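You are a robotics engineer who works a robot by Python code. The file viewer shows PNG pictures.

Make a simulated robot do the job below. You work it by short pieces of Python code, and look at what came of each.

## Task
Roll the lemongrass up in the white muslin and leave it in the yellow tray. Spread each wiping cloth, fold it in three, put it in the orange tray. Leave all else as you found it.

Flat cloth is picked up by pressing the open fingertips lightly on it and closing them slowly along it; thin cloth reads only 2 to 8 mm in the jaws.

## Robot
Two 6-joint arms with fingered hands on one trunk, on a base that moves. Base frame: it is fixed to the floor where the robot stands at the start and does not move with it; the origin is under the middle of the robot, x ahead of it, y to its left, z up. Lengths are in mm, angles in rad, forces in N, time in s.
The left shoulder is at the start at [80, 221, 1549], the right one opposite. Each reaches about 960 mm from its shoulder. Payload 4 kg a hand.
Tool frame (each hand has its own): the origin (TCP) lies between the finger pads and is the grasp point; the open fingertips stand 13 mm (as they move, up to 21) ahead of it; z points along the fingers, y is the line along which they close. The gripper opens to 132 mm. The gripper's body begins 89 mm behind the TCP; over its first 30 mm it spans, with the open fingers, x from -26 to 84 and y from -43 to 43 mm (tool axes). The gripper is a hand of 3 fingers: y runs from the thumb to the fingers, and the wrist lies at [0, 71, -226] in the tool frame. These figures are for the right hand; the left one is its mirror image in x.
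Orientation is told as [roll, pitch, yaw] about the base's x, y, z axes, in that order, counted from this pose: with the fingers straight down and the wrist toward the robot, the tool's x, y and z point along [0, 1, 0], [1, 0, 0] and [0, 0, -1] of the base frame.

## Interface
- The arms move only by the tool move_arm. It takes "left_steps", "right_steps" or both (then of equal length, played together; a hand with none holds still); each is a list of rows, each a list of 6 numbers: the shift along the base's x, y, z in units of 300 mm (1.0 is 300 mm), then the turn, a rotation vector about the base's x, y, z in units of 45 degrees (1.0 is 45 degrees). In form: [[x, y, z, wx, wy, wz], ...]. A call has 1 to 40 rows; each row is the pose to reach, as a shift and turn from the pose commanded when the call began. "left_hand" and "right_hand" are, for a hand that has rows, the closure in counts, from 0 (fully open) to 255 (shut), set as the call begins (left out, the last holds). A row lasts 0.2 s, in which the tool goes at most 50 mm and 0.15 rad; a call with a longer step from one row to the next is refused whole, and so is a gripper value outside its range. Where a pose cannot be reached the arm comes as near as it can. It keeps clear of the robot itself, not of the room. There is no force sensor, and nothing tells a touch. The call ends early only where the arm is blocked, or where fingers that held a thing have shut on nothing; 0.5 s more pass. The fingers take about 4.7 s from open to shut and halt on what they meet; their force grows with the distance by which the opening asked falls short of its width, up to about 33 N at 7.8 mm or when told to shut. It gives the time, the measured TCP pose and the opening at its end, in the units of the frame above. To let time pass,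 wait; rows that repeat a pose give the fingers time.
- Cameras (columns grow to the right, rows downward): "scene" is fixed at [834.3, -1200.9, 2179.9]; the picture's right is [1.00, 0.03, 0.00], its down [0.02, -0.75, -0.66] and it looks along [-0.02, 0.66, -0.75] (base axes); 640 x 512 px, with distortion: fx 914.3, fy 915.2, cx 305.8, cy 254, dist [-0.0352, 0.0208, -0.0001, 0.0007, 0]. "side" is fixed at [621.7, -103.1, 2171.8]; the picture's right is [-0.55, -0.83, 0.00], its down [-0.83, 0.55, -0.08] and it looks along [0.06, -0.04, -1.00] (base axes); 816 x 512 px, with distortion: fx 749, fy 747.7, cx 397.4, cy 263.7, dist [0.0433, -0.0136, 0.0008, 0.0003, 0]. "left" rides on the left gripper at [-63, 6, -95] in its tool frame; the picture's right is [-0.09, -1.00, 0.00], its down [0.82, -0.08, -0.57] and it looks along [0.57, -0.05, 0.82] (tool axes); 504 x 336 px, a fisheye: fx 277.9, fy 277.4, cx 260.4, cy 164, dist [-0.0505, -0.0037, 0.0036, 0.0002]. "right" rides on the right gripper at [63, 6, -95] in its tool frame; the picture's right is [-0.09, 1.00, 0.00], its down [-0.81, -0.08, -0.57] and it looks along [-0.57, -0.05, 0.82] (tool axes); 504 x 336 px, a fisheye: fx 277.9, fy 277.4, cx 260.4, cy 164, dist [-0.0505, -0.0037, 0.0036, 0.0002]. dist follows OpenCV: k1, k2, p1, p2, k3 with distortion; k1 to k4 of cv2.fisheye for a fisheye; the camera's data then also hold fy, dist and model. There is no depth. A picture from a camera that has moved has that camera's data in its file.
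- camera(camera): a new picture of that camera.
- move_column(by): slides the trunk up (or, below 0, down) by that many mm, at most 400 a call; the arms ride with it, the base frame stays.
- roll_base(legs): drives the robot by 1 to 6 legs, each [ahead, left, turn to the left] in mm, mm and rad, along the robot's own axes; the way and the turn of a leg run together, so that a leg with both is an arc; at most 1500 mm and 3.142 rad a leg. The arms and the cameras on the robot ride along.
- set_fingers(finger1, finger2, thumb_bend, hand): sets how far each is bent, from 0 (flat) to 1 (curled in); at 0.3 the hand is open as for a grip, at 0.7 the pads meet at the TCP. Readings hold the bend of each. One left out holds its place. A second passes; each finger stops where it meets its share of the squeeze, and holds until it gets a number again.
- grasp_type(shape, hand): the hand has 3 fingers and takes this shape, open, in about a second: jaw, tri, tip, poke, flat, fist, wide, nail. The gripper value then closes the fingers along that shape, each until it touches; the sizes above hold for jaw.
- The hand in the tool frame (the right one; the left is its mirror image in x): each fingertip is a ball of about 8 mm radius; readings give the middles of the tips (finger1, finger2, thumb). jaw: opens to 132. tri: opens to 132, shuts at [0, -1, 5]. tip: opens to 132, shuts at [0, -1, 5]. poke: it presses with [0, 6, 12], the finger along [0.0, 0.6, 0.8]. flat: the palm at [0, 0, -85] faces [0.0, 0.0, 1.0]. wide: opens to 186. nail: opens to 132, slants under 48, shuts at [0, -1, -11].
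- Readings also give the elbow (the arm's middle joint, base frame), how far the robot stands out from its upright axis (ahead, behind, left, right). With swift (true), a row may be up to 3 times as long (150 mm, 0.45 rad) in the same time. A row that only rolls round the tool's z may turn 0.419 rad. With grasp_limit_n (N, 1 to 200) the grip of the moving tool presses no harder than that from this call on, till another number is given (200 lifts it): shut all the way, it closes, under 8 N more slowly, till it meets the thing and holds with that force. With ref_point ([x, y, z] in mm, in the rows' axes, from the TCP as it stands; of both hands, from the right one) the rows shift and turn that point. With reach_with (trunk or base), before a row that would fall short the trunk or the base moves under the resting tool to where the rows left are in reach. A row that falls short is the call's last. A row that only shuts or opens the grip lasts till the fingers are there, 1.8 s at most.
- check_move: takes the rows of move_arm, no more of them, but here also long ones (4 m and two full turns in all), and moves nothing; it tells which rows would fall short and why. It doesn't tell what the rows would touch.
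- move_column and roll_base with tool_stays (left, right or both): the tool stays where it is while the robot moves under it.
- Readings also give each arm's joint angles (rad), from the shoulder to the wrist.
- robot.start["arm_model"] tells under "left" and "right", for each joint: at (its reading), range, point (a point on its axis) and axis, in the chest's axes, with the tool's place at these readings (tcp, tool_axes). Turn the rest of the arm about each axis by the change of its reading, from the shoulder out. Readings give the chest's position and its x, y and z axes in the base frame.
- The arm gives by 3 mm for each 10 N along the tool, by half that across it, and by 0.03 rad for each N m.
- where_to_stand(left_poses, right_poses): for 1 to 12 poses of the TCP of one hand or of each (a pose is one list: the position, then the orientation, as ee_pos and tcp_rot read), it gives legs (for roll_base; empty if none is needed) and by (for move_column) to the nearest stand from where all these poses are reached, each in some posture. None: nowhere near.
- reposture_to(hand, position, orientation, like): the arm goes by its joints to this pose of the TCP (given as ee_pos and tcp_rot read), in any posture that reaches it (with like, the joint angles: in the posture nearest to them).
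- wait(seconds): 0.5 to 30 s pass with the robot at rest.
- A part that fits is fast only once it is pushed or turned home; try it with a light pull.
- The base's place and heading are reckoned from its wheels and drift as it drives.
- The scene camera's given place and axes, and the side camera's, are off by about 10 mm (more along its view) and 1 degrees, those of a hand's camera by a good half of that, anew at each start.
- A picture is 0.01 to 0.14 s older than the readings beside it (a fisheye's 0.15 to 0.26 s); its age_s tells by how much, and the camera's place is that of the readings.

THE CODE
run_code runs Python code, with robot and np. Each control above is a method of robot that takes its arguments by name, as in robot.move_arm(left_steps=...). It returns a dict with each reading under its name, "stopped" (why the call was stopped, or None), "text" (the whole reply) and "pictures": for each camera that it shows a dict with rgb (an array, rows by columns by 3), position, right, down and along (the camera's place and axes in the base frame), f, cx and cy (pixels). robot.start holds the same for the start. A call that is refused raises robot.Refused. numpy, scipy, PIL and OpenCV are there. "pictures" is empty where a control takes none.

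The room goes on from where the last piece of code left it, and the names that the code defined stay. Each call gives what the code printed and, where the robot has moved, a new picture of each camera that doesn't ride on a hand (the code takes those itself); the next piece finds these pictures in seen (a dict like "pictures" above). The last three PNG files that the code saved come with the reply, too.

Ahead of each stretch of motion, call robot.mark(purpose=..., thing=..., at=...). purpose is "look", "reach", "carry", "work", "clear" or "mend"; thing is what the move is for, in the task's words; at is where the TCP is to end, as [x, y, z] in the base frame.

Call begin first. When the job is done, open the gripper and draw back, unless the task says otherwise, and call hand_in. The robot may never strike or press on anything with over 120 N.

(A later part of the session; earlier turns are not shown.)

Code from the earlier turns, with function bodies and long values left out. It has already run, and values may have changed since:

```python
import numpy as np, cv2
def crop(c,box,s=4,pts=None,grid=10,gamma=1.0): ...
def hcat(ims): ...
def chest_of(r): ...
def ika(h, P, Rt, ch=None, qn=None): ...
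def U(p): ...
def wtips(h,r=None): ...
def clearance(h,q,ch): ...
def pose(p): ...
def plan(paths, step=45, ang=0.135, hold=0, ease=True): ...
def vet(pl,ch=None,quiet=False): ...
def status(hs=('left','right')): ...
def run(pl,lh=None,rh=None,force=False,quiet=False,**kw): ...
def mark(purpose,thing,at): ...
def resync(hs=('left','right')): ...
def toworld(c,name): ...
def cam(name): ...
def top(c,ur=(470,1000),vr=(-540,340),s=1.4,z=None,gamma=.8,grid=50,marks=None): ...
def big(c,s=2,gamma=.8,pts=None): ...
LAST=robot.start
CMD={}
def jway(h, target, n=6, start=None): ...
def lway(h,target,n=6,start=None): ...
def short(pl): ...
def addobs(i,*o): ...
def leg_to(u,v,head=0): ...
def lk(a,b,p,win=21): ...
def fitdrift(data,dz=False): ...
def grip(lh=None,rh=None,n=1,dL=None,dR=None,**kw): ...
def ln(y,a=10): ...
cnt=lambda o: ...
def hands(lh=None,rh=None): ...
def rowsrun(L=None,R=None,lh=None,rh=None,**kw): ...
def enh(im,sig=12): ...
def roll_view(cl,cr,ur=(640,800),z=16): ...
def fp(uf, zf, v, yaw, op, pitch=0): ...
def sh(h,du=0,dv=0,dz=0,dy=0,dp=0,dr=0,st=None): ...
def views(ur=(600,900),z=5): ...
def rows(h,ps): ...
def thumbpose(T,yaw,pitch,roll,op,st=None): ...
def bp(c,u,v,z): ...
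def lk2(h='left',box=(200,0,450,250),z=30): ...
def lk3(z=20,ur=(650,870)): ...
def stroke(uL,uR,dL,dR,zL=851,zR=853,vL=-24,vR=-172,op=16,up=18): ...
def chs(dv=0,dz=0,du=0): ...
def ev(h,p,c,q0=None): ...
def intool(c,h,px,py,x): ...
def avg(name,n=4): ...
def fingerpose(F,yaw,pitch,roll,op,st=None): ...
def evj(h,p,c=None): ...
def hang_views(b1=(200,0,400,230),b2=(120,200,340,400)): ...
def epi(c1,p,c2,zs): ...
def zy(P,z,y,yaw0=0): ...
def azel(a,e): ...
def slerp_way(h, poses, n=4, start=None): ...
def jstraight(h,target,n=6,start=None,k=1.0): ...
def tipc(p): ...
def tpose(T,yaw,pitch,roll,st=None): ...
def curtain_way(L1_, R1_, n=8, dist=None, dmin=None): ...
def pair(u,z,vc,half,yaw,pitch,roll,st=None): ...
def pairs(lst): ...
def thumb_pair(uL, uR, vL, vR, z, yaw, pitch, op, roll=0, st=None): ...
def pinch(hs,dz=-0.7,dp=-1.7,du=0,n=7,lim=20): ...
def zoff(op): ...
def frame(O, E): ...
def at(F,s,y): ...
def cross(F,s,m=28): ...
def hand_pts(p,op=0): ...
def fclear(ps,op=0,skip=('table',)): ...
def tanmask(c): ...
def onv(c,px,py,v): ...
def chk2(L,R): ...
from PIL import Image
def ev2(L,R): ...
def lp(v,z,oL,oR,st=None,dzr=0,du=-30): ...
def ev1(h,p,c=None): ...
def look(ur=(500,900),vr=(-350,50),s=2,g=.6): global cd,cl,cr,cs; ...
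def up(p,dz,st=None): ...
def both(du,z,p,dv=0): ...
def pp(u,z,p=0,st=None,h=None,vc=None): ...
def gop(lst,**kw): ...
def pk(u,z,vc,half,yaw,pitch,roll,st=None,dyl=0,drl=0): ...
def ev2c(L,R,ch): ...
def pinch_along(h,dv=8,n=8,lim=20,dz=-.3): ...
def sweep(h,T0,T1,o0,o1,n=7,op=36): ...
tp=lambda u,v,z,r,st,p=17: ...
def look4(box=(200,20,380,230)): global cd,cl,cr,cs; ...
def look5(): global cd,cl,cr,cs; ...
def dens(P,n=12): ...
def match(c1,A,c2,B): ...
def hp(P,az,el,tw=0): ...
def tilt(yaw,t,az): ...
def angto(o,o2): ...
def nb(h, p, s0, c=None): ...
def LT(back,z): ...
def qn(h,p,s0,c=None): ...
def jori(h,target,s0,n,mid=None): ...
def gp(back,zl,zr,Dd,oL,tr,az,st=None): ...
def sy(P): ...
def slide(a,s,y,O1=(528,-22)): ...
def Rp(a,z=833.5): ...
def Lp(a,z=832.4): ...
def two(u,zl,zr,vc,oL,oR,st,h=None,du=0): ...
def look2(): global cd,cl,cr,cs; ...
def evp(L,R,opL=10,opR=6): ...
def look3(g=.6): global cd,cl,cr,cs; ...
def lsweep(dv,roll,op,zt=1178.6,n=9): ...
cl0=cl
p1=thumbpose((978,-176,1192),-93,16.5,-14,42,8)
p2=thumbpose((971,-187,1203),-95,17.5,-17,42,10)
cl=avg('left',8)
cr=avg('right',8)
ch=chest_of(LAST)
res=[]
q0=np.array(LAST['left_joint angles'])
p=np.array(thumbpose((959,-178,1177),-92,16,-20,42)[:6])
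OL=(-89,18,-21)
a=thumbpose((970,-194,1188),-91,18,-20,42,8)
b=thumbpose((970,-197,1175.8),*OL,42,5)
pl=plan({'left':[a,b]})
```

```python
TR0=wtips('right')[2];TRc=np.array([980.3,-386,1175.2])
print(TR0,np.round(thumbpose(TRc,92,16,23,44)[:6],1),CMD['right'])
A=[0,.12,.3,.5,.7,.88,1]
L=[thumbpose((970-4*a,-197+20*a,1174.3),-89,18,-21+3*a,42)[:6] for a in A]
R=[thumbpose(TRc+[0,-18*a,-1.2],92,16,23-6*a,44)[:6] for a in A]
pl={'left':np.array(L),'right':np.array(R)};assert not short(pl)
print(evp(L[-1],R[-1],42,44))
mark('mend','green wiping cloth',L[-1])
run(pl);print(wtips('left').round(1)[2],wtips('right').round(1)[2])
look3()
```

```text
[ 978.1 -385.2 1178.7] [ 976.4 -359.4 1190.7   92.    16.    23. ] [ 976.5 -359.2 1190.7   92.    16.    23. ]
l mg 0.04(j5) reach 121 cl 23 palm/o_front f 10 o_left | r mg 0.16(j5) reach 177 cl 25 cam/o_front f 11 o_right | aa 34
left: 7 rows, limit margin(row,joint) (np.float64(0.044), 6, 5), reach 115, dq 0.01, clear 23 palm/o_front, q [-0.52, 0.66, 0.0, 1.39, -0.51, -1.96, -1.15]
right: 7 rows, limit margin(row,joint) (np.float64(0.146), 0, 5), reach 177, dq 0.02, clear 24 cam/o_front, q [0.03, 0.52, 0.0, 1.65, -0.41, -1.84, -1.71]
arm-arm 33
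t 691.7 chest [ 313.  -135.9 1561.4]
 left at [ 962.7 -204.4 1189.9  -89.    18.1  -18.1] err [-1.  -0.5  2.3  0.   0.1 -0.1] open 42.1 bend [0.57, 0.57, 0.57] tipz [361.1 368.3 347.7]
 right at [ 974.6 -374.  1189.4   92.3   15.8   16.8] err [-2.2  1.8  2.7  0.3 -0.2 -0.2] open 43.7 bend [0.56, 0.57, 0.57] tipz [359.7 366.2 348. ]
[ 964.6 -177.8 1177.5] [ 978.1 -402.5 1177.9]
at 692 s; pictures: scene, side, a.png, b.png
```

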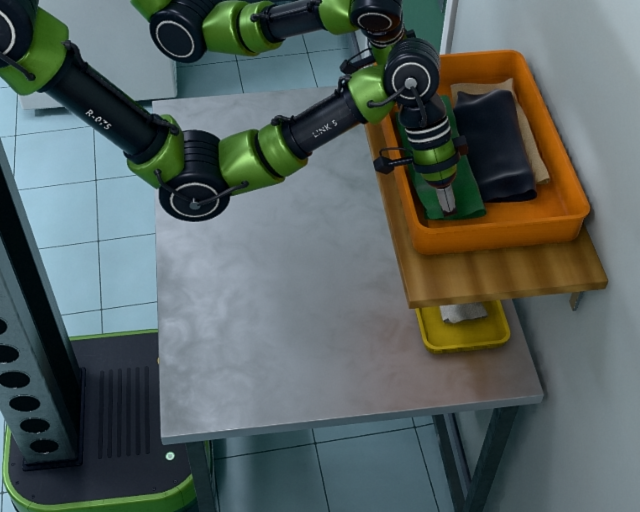

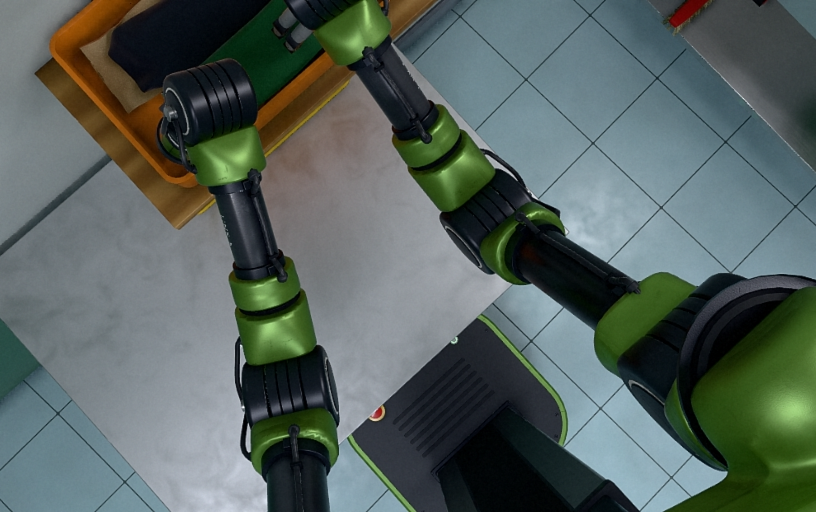

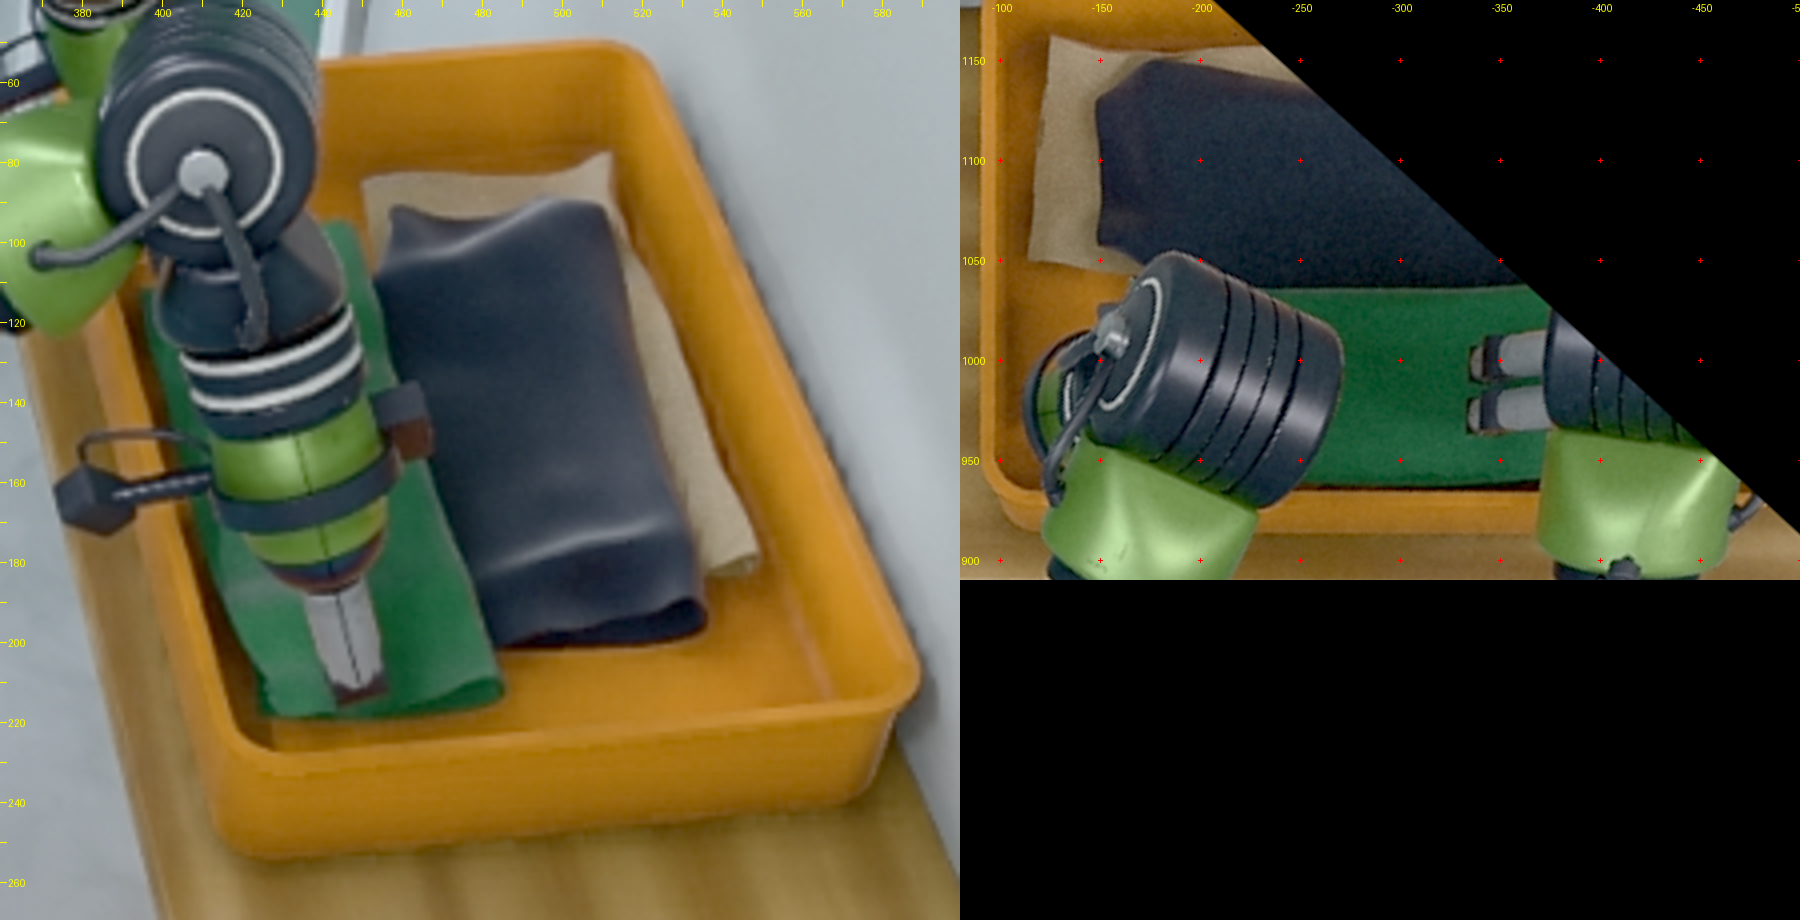

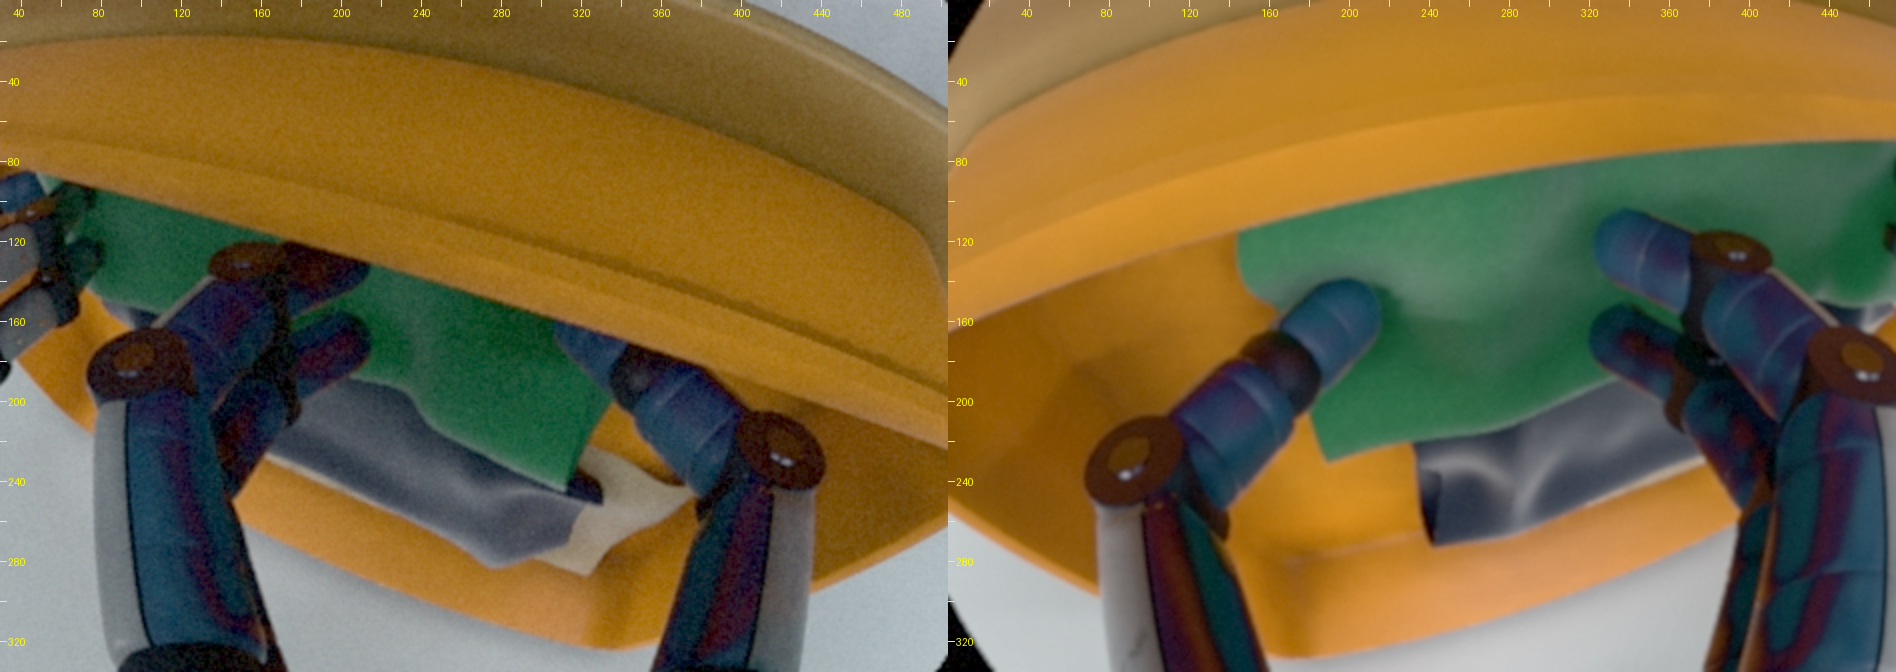

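```python
wl=[sh('left',1,-2,18,-2,0,-1,10),(962,-200,1255,-102,23,-22,25),(925,-170,1305,-112,32,-28),(850,-120,1315,-116,36,-32)]
wr=[sh('right',0,2,18,1,0,1,10),(968,-378,1255,102,22,22,25),(925,-400,1305,110,31,28),(850,-440,1315,112,35,32)]
pl=plan({'left':wl,'right':wr},step=40);print(vet(pl));assert not short(pl)
print(fclear(pl['left'],42,skip=('table',)),fclear(pl['right'],44,skip=('table',)))
```

```text
left: 9 rows, limit margin(row,joint) (np.float64(0.034), 1, 5), reach 123, dq 0.18, clear 32 palm/o_front, q [-0.47, 0.24, 0.0, 2.35, -0.52, -1.81, -1.59]
right: 9 rows, limit margin(row,joint) (np.float64(0.13), 2, 5), reach 179, dq 0.13, clear 32 cam/o_front, q [0.41, 0.26, 0.0, 2.36, 0.14, -1.8, -2.0]
arm-arm 35
True
(np.float64(11.518905995264618), 'o_left') (np.float64(12.23283686836021), 'shelf')
at 692 s; pictures: scene, side
```

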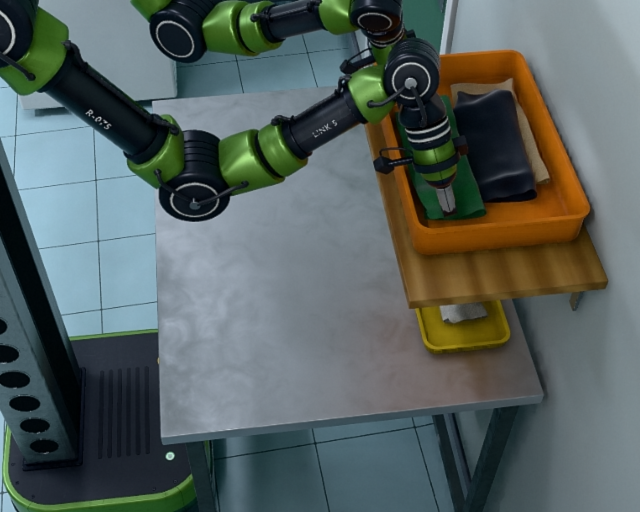

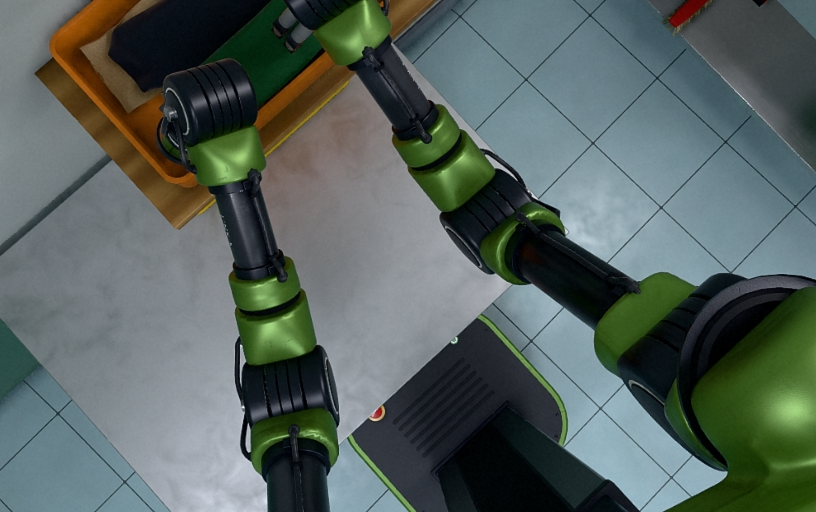

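```python
mark('clear','green wiping cloth',wl[-1])
run(pl)
cs=avg('scene');cd=avg('side');cl=avg('left');cr=avg('right')
hcat([crop(cs,(360,40,600,270),4,gamma=.6),top(cd,(890,1180),(-500,-80),2,z=1170,gamma=.6)]).save('a.png')
hcat([crop(cl,(30,0,504,336),2,grid=20,gamma=.6),crop(cr,(0,0,474,336),2,grid=20,gamma=.6)]).save('b.png')
top(cs,(890,1180),(-500,-80),3.5,z=1172,gamma=.6).save('c.png')
```

```text
left: 9 rows, limit margin(row,joint) (np.float64(0.034), 1, 5), reach 123, dq 0.18, clear 32 palm/o_front, q [-0.47, 0.24, 0.0, 2.35, -0.52, -1.81, -1.59]
right: 9 rows, limit margin(row,joint) (np.float64(0.13), 2, 5), reach 179, dq 0.13, clear 32 cam/o_front, q [0.41, 0.26, 0.0, 2.36, 0.14, -1.8, -2.0]
arm-arm 35
t 694.1 chest [ 312.  -135.9 1561.4]
 left at [ 849.5 -120.  1315.7 -116.    36.3  -32.1] err [-0.5  0.   0.7  0.   0.3 -0.1] open 43.0 bend [0.57, 0.57, 0.57] tipz [479.4 497.1 476.5]
 right at [ 848.2 -438.8 1316.6  112.3   35.1   32.1] err [-1.8  1.2  1.6  0.3  0.1  0.1] open 44.2 bend [0.56, 0.57, 0.57] tipz [482.7 499.5 476.7]
at 694 s; pictures: scene, side, a.png, b.png, c.png
```

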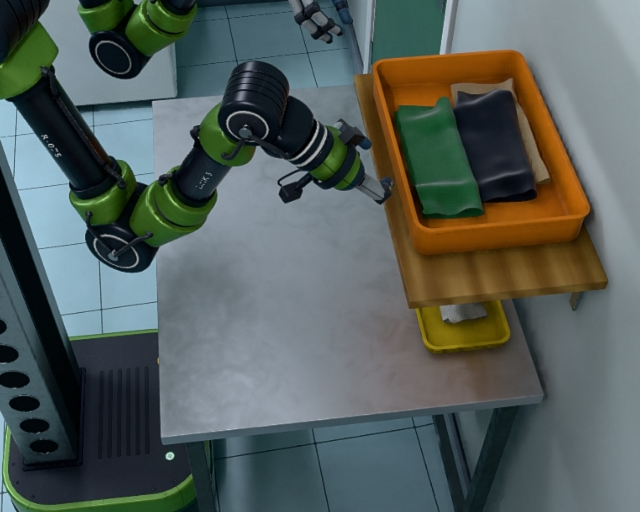

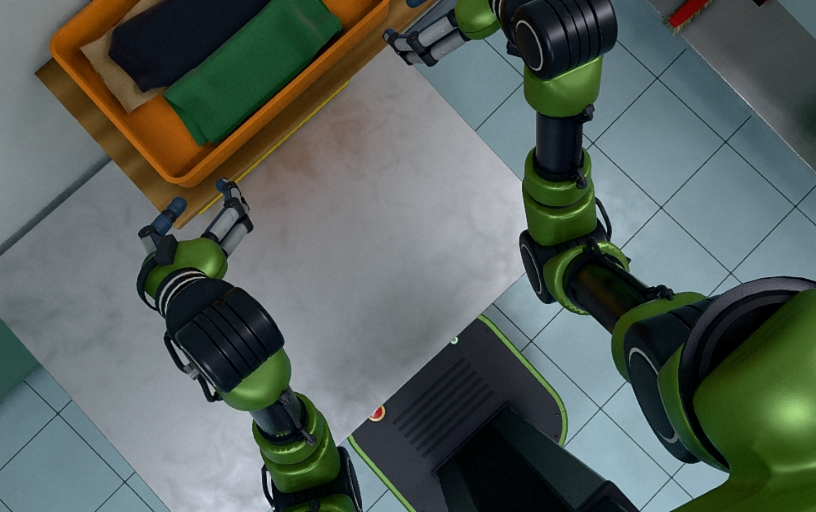

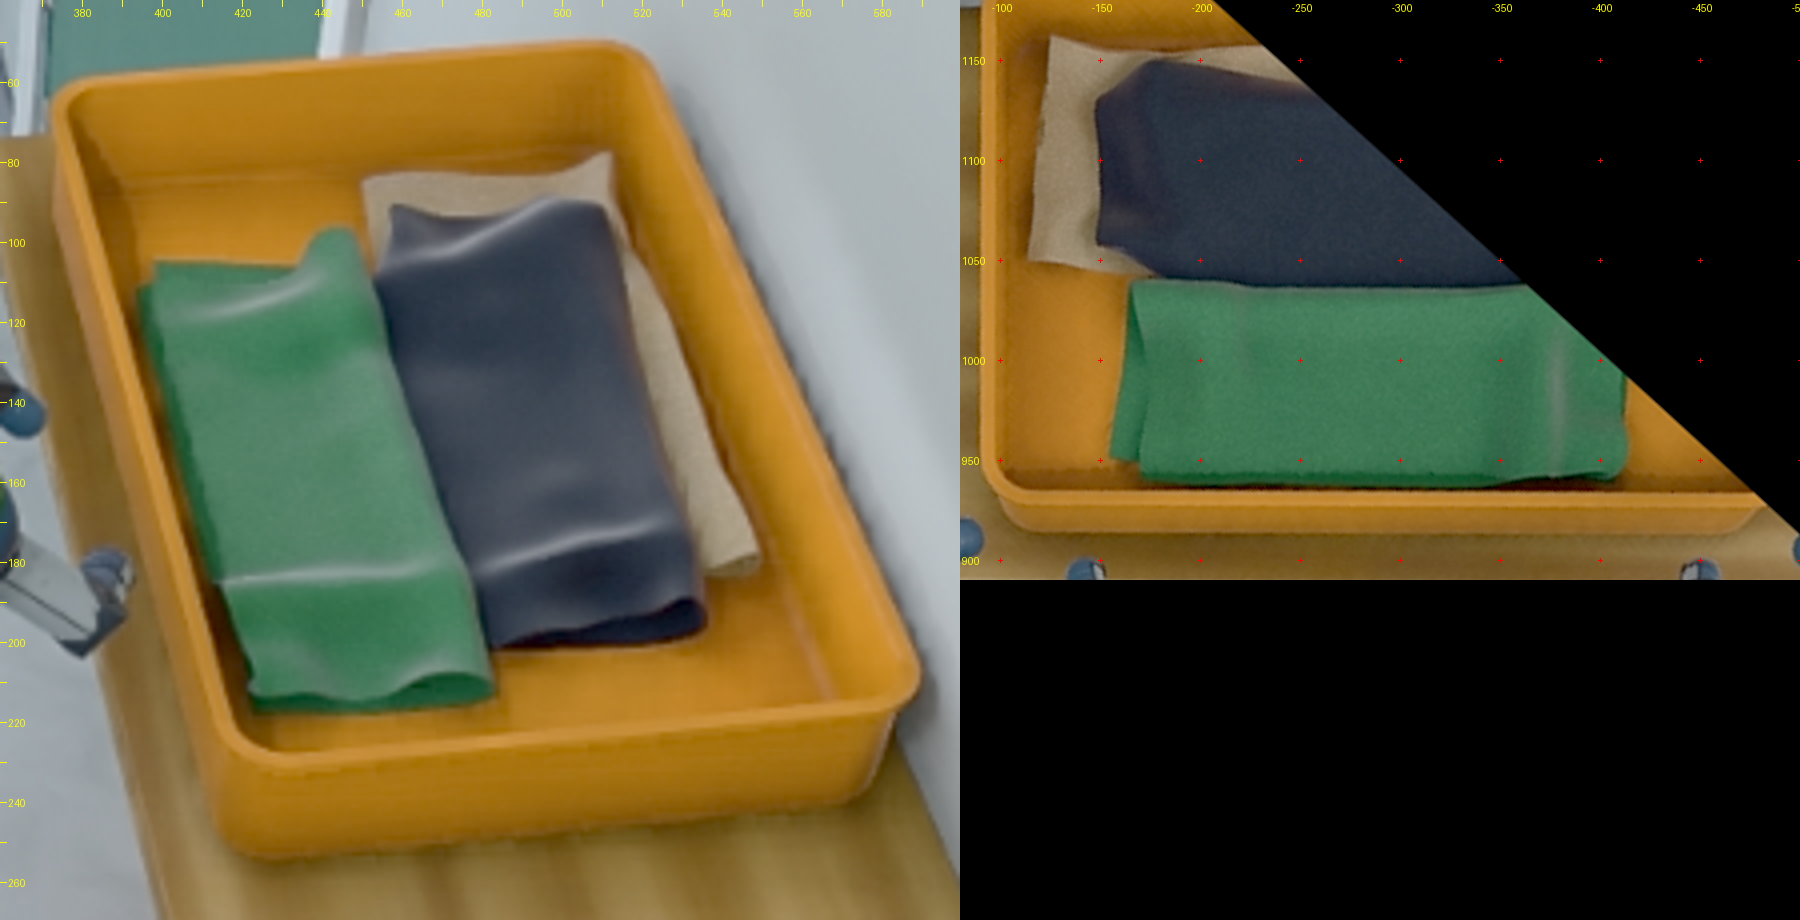

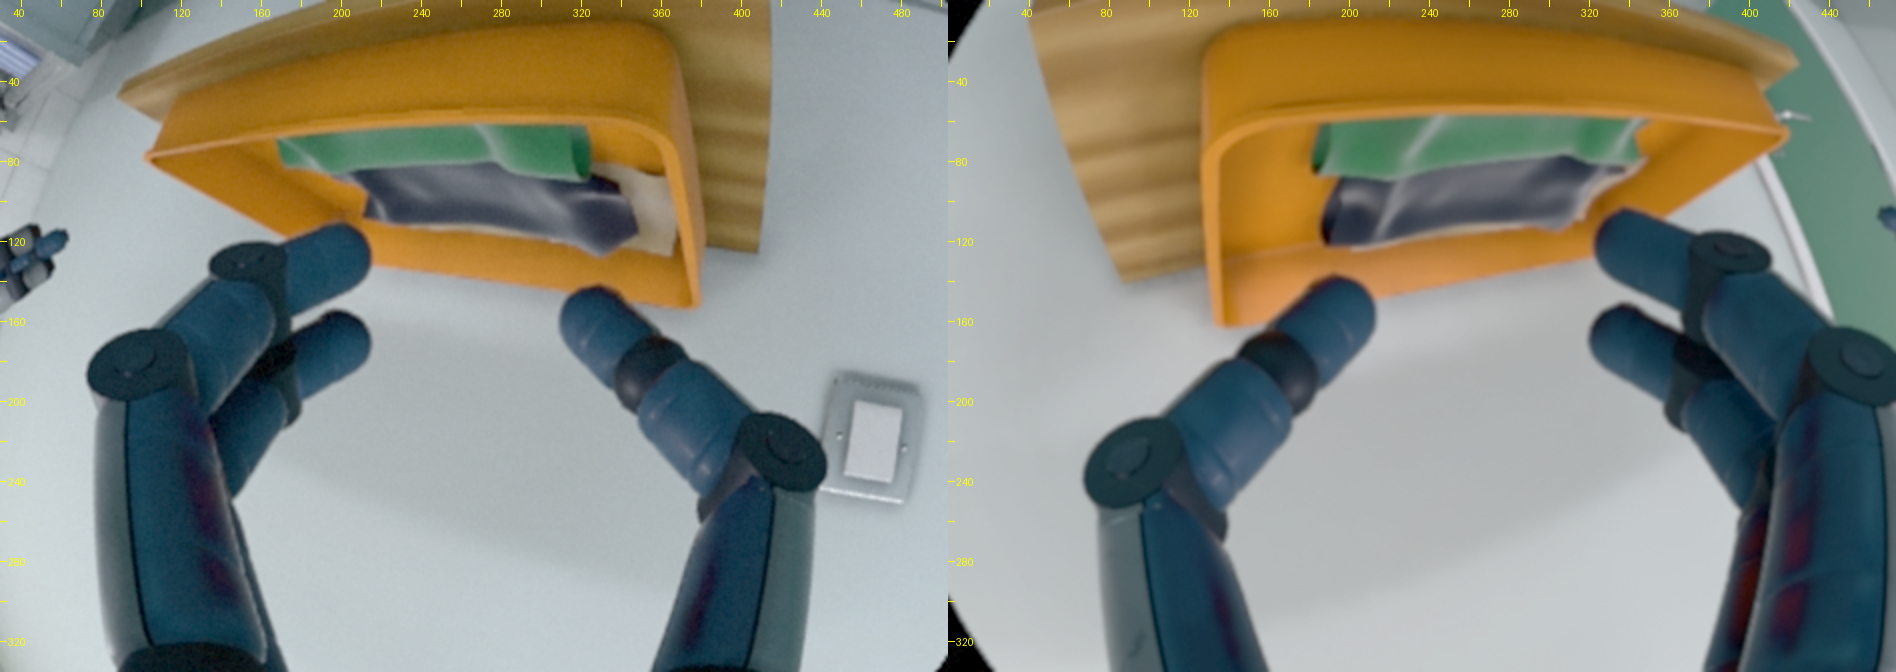

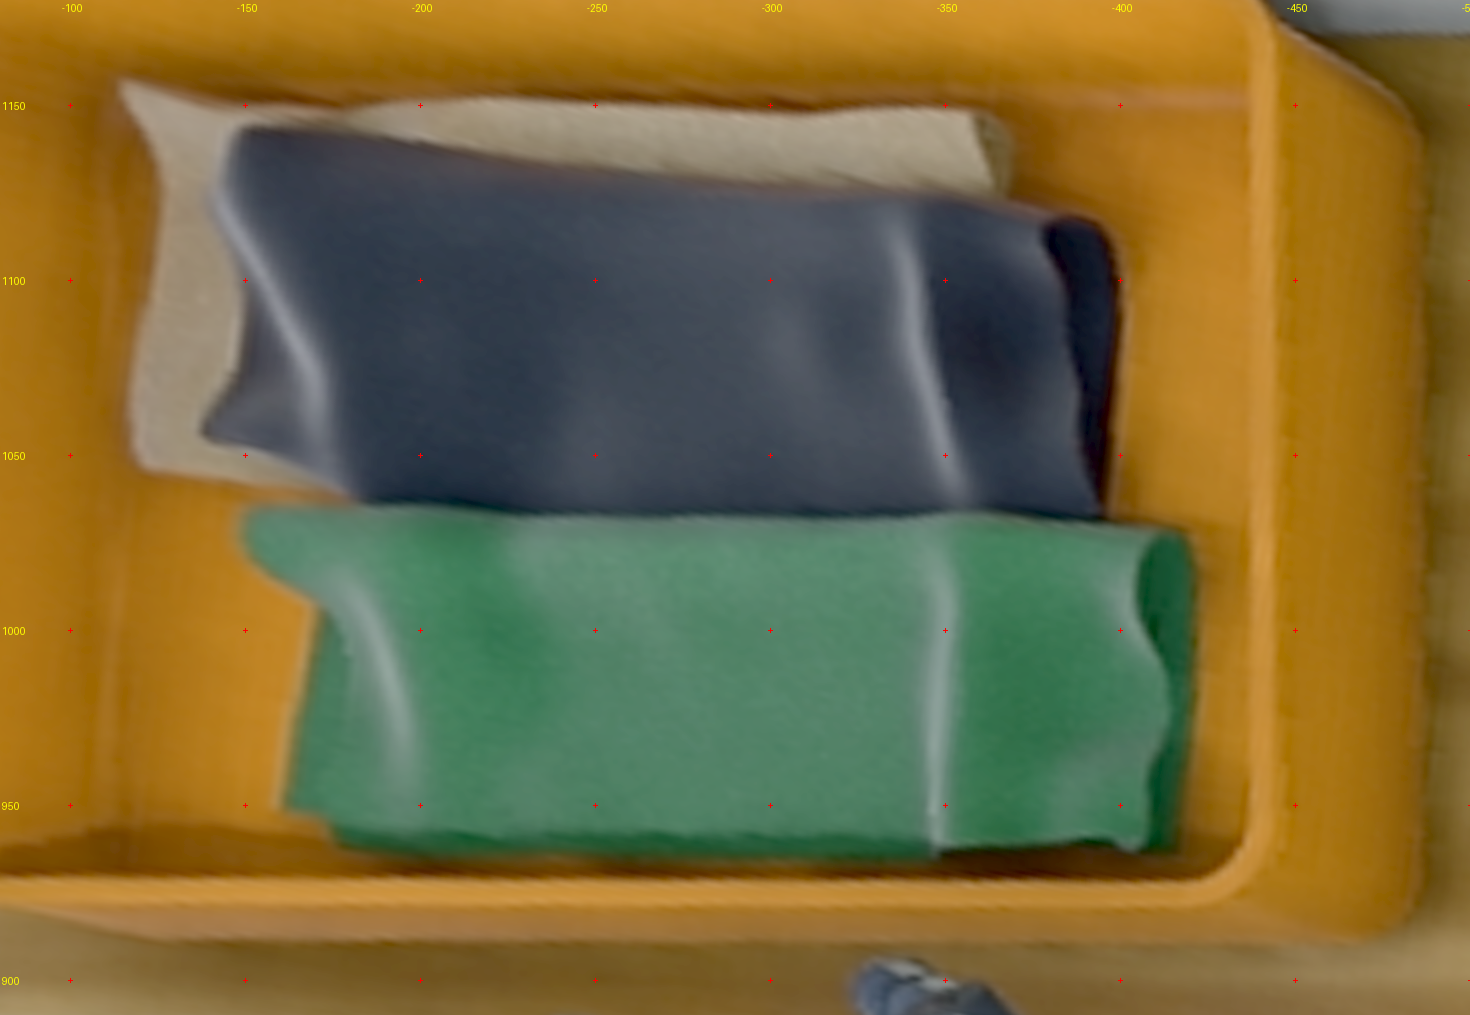

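```python
s0=robot.start['pictures']
im=Image.new('RGB',(1456,1024))
im.paste(Image.fromarray(s0['scene']['rgb']),(0,0));im.paste(Image.fromarray(s0['side']['rgb']),(640,0))
im.paste(Image.fromarray(cs['rgb']),(0,512));im.paste(Image.fromarray(cd['rgb']),(640,512));im.save('a.png')
hcat([crop(dict(rgb=s0['scene']['rgb']),(390,270,540,370),6,gamma=.6),crop(cs,(390,270,540,370),6,gamma=.6)]).save('b.png')
```

```text
at 694 s; pictures: a.png, b.png
```

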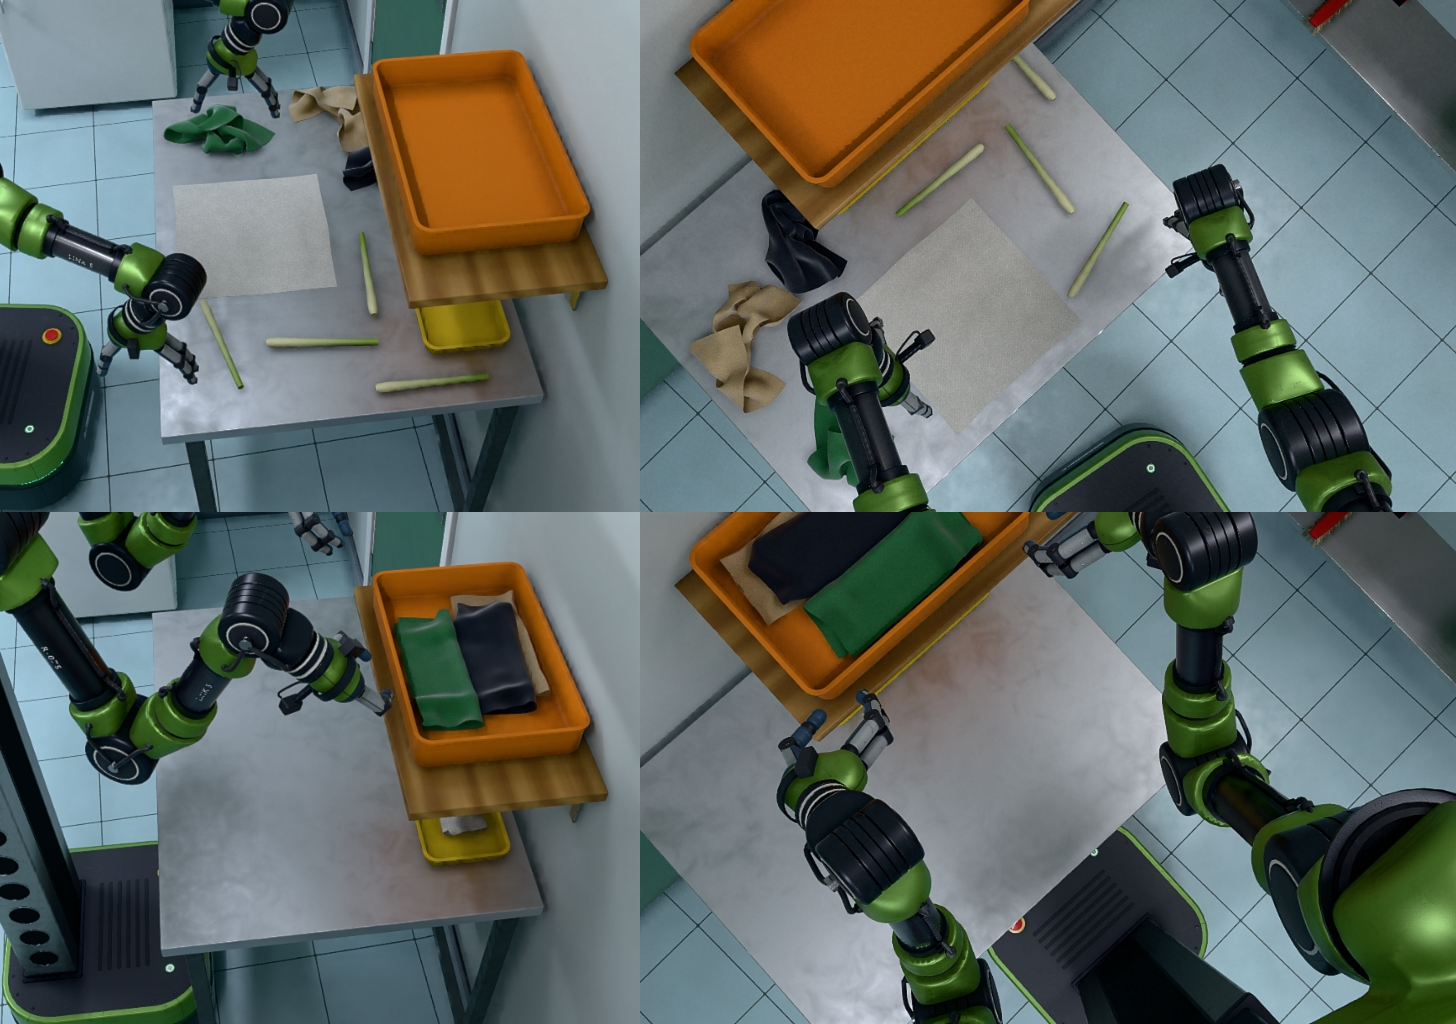

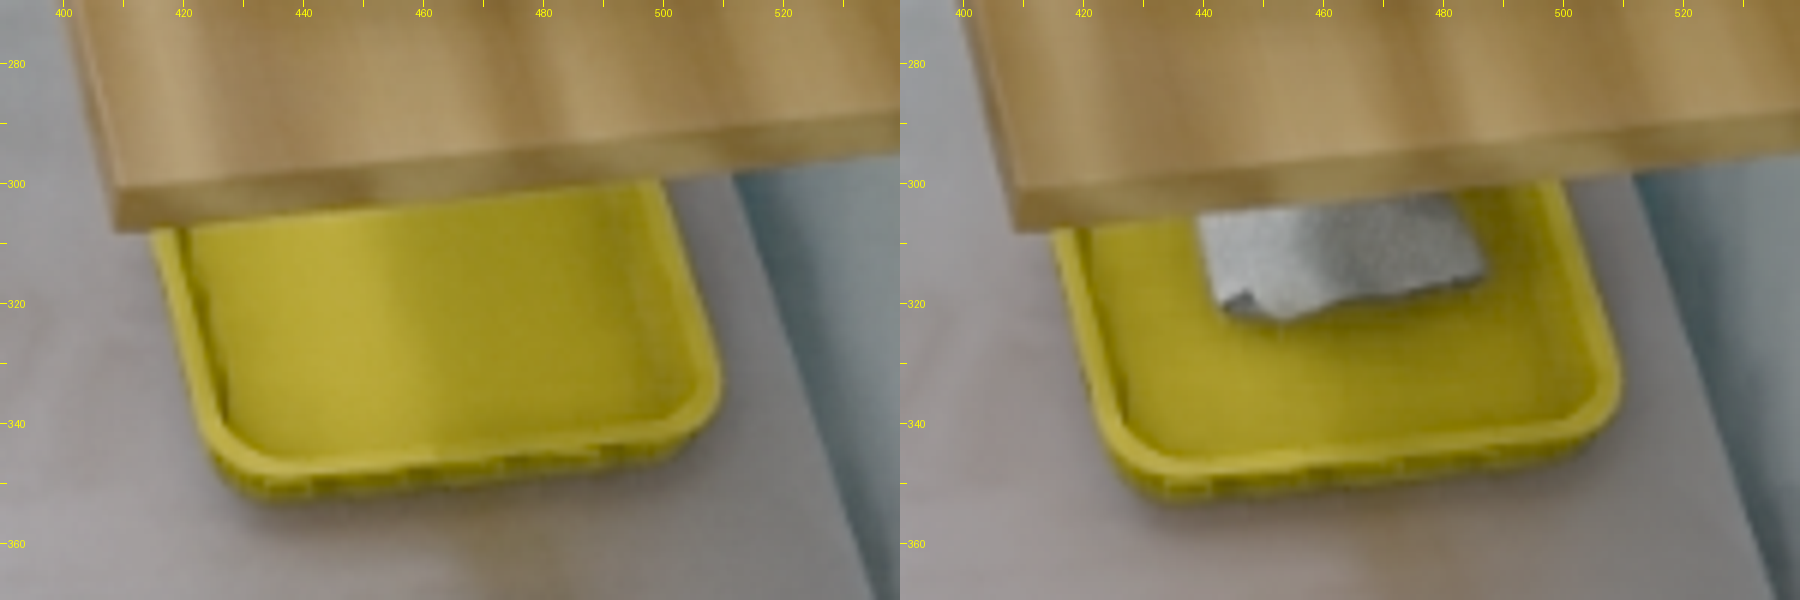

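```python
wl=[(800,-85,1270,-114,34,-30),(735,-30,1170,-106,28,-24),(690,10,1060,-100,24,-18,16)]
wr=[(800,-440,1270,111,34,30),(735,-420,1170,106,28,24),(690,-390,1060,100,24,18,16)]
pl=plan({'left':wl,'right':wr},step=30);assert not short(pl)
print(fclear(pl['left'],132),fclear(pl['right'],132),len(pl['left']))
mark('clear','wiping cloths',wl[-1])
run(pl,lh=0,rh=0)
cs=avg('scene');cd=avg('side');cl=avg('left');cr=avg('right')
hcat([crop(cl,(30,0,504,336),2,grid=0,gamma=.7),crop(cr,(0,0,474,336),2,grid=0,gamma=.7)]).save('b.png')
hcat([crop(cs,(340,30,620,370),3,grid=0,gamma=.7)]).save('a.png')
```

```text
(np.float64(74.71679433373305), 'o_front') (np.float64(59.31027157484456), 'o_front') 15
left: 15 rows, limit margin(row,joint) (np.float64(0.07), 4, 3), reach 362, dq 0.08, clear 166 palm/o_front, q [-0.36, -0.45, 0.0, 2.31, -0.54, -1.54, -1.29]
right: 15 rows, limit margin(row,joint) (np.float64(0.08), 4, 3), reach 368, dq 0.08, clear 162 palm/o_front, q [0.17, -0.48, 0.0, 2.33, -0.31, -1.31, -1.76]
arm-arm 261
t 698.7 chest [ 310.3 -134.7 1561.4]
 left at [ 689.     9.6 1060.5  -99.8   24.1  -18.2] err [-1.  -0.4  0.5  0.2  0.1 -0.2] open 131.1 bend [0.3, 0.3, 0.3] tipz [238.3 248.7 210.5]
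 right at [ 687.9 -389.2 1061.   100.2   24.2   18. ] err [-2.1  0.8  1.   0.2  0.2 -0. ] open 131.6 bend [0.3, 0.3, 0.3] tipz [238.2 248.9 211. ]
at 699 s; pictures: scene, side, b.png, a.png
```

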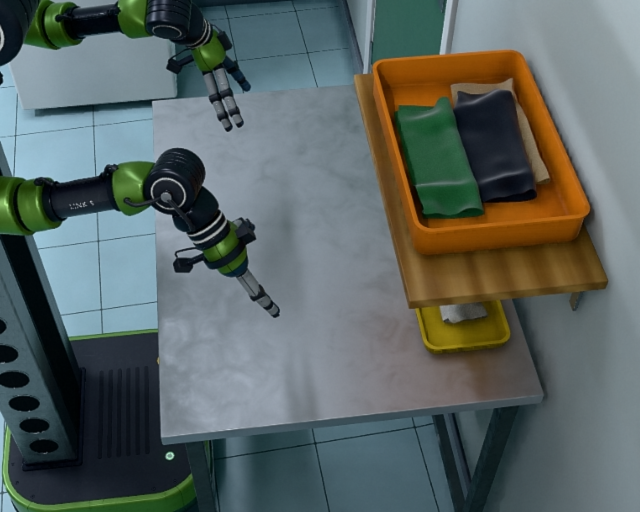

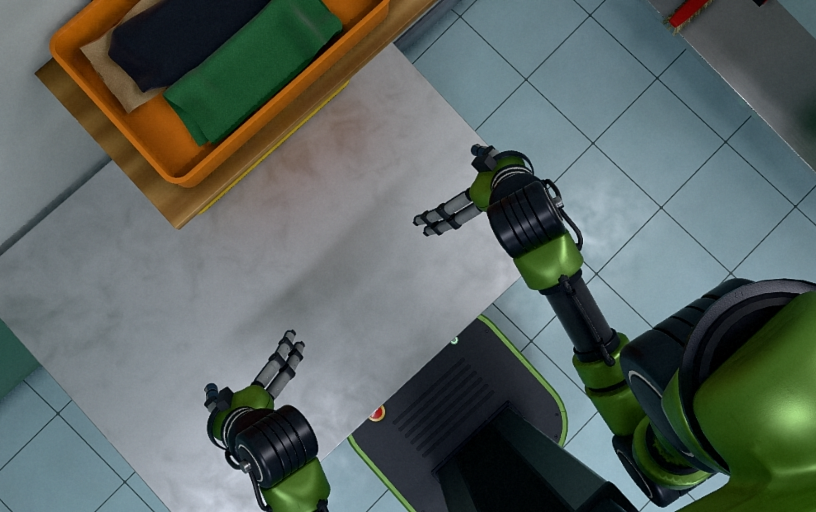

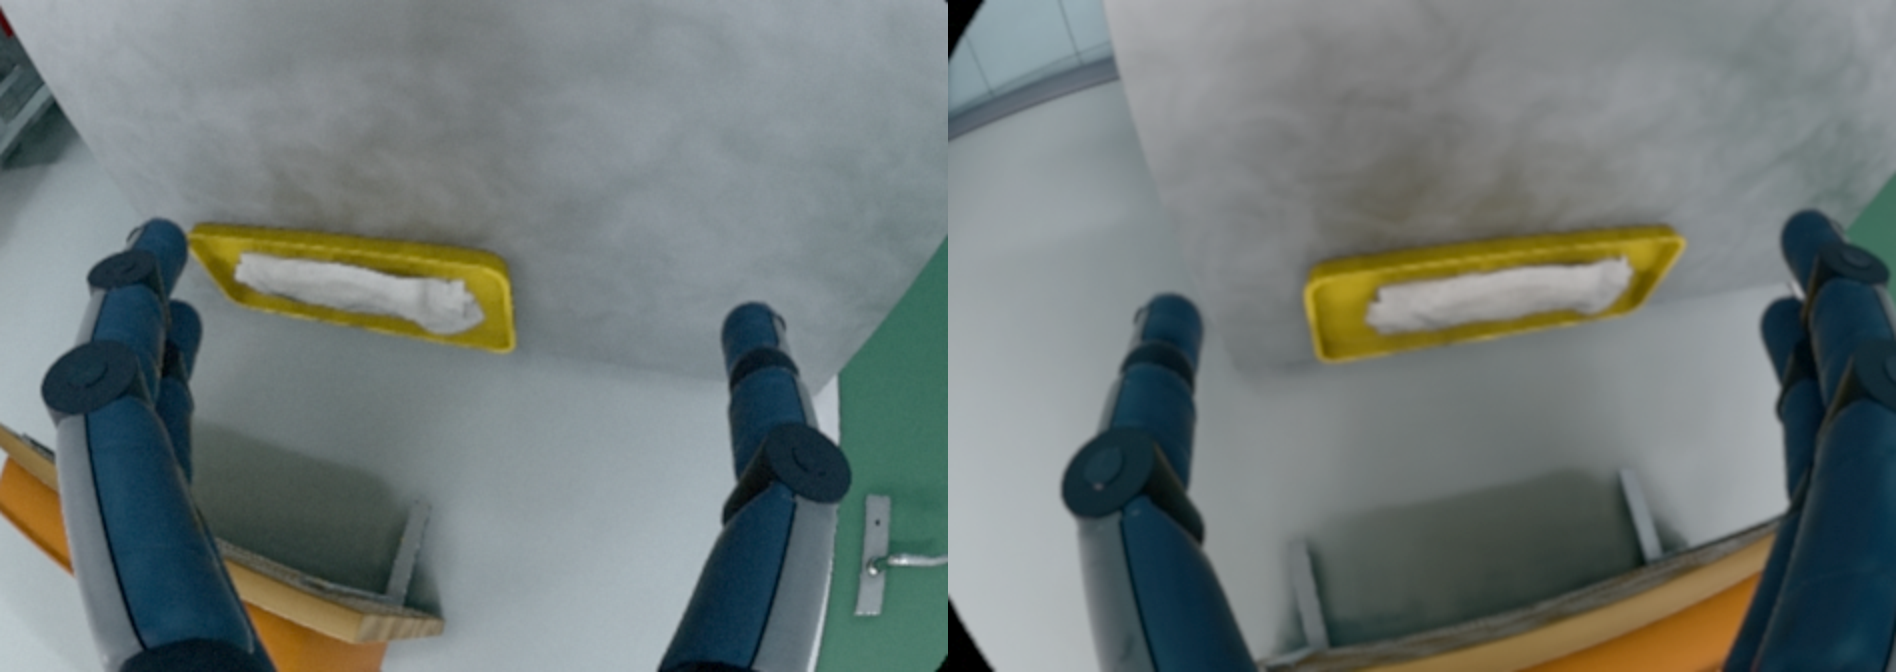

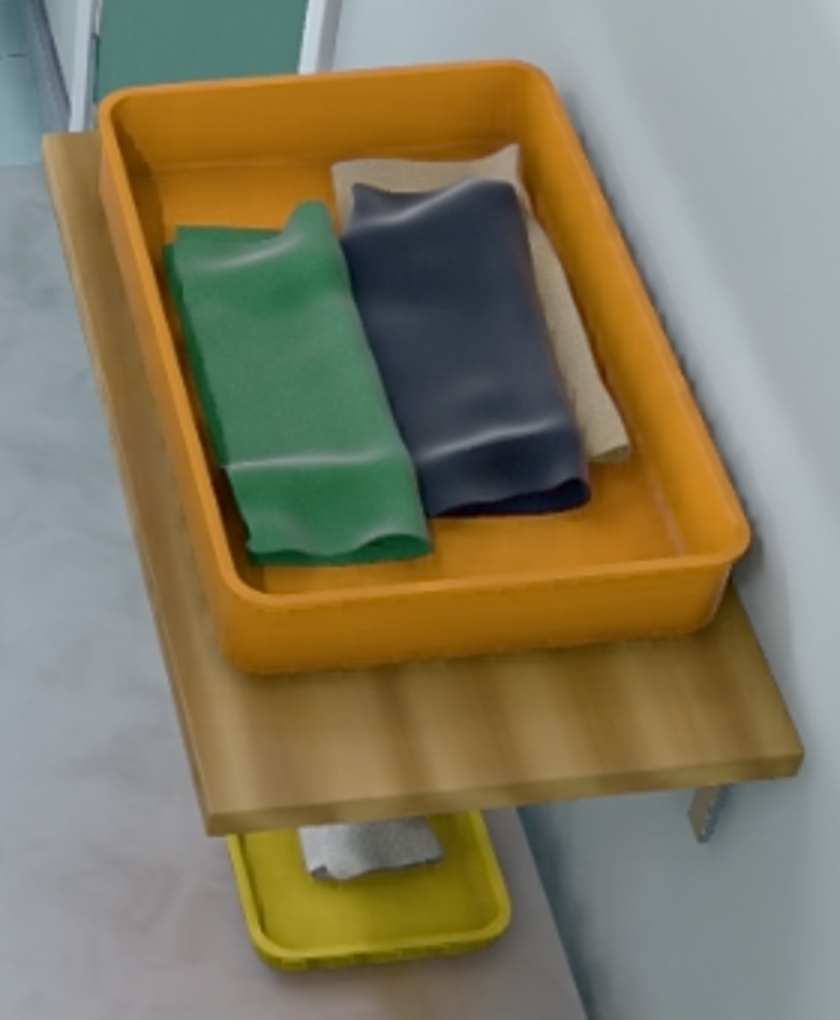

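Request:
hand_in()

```text
Handed in.
```

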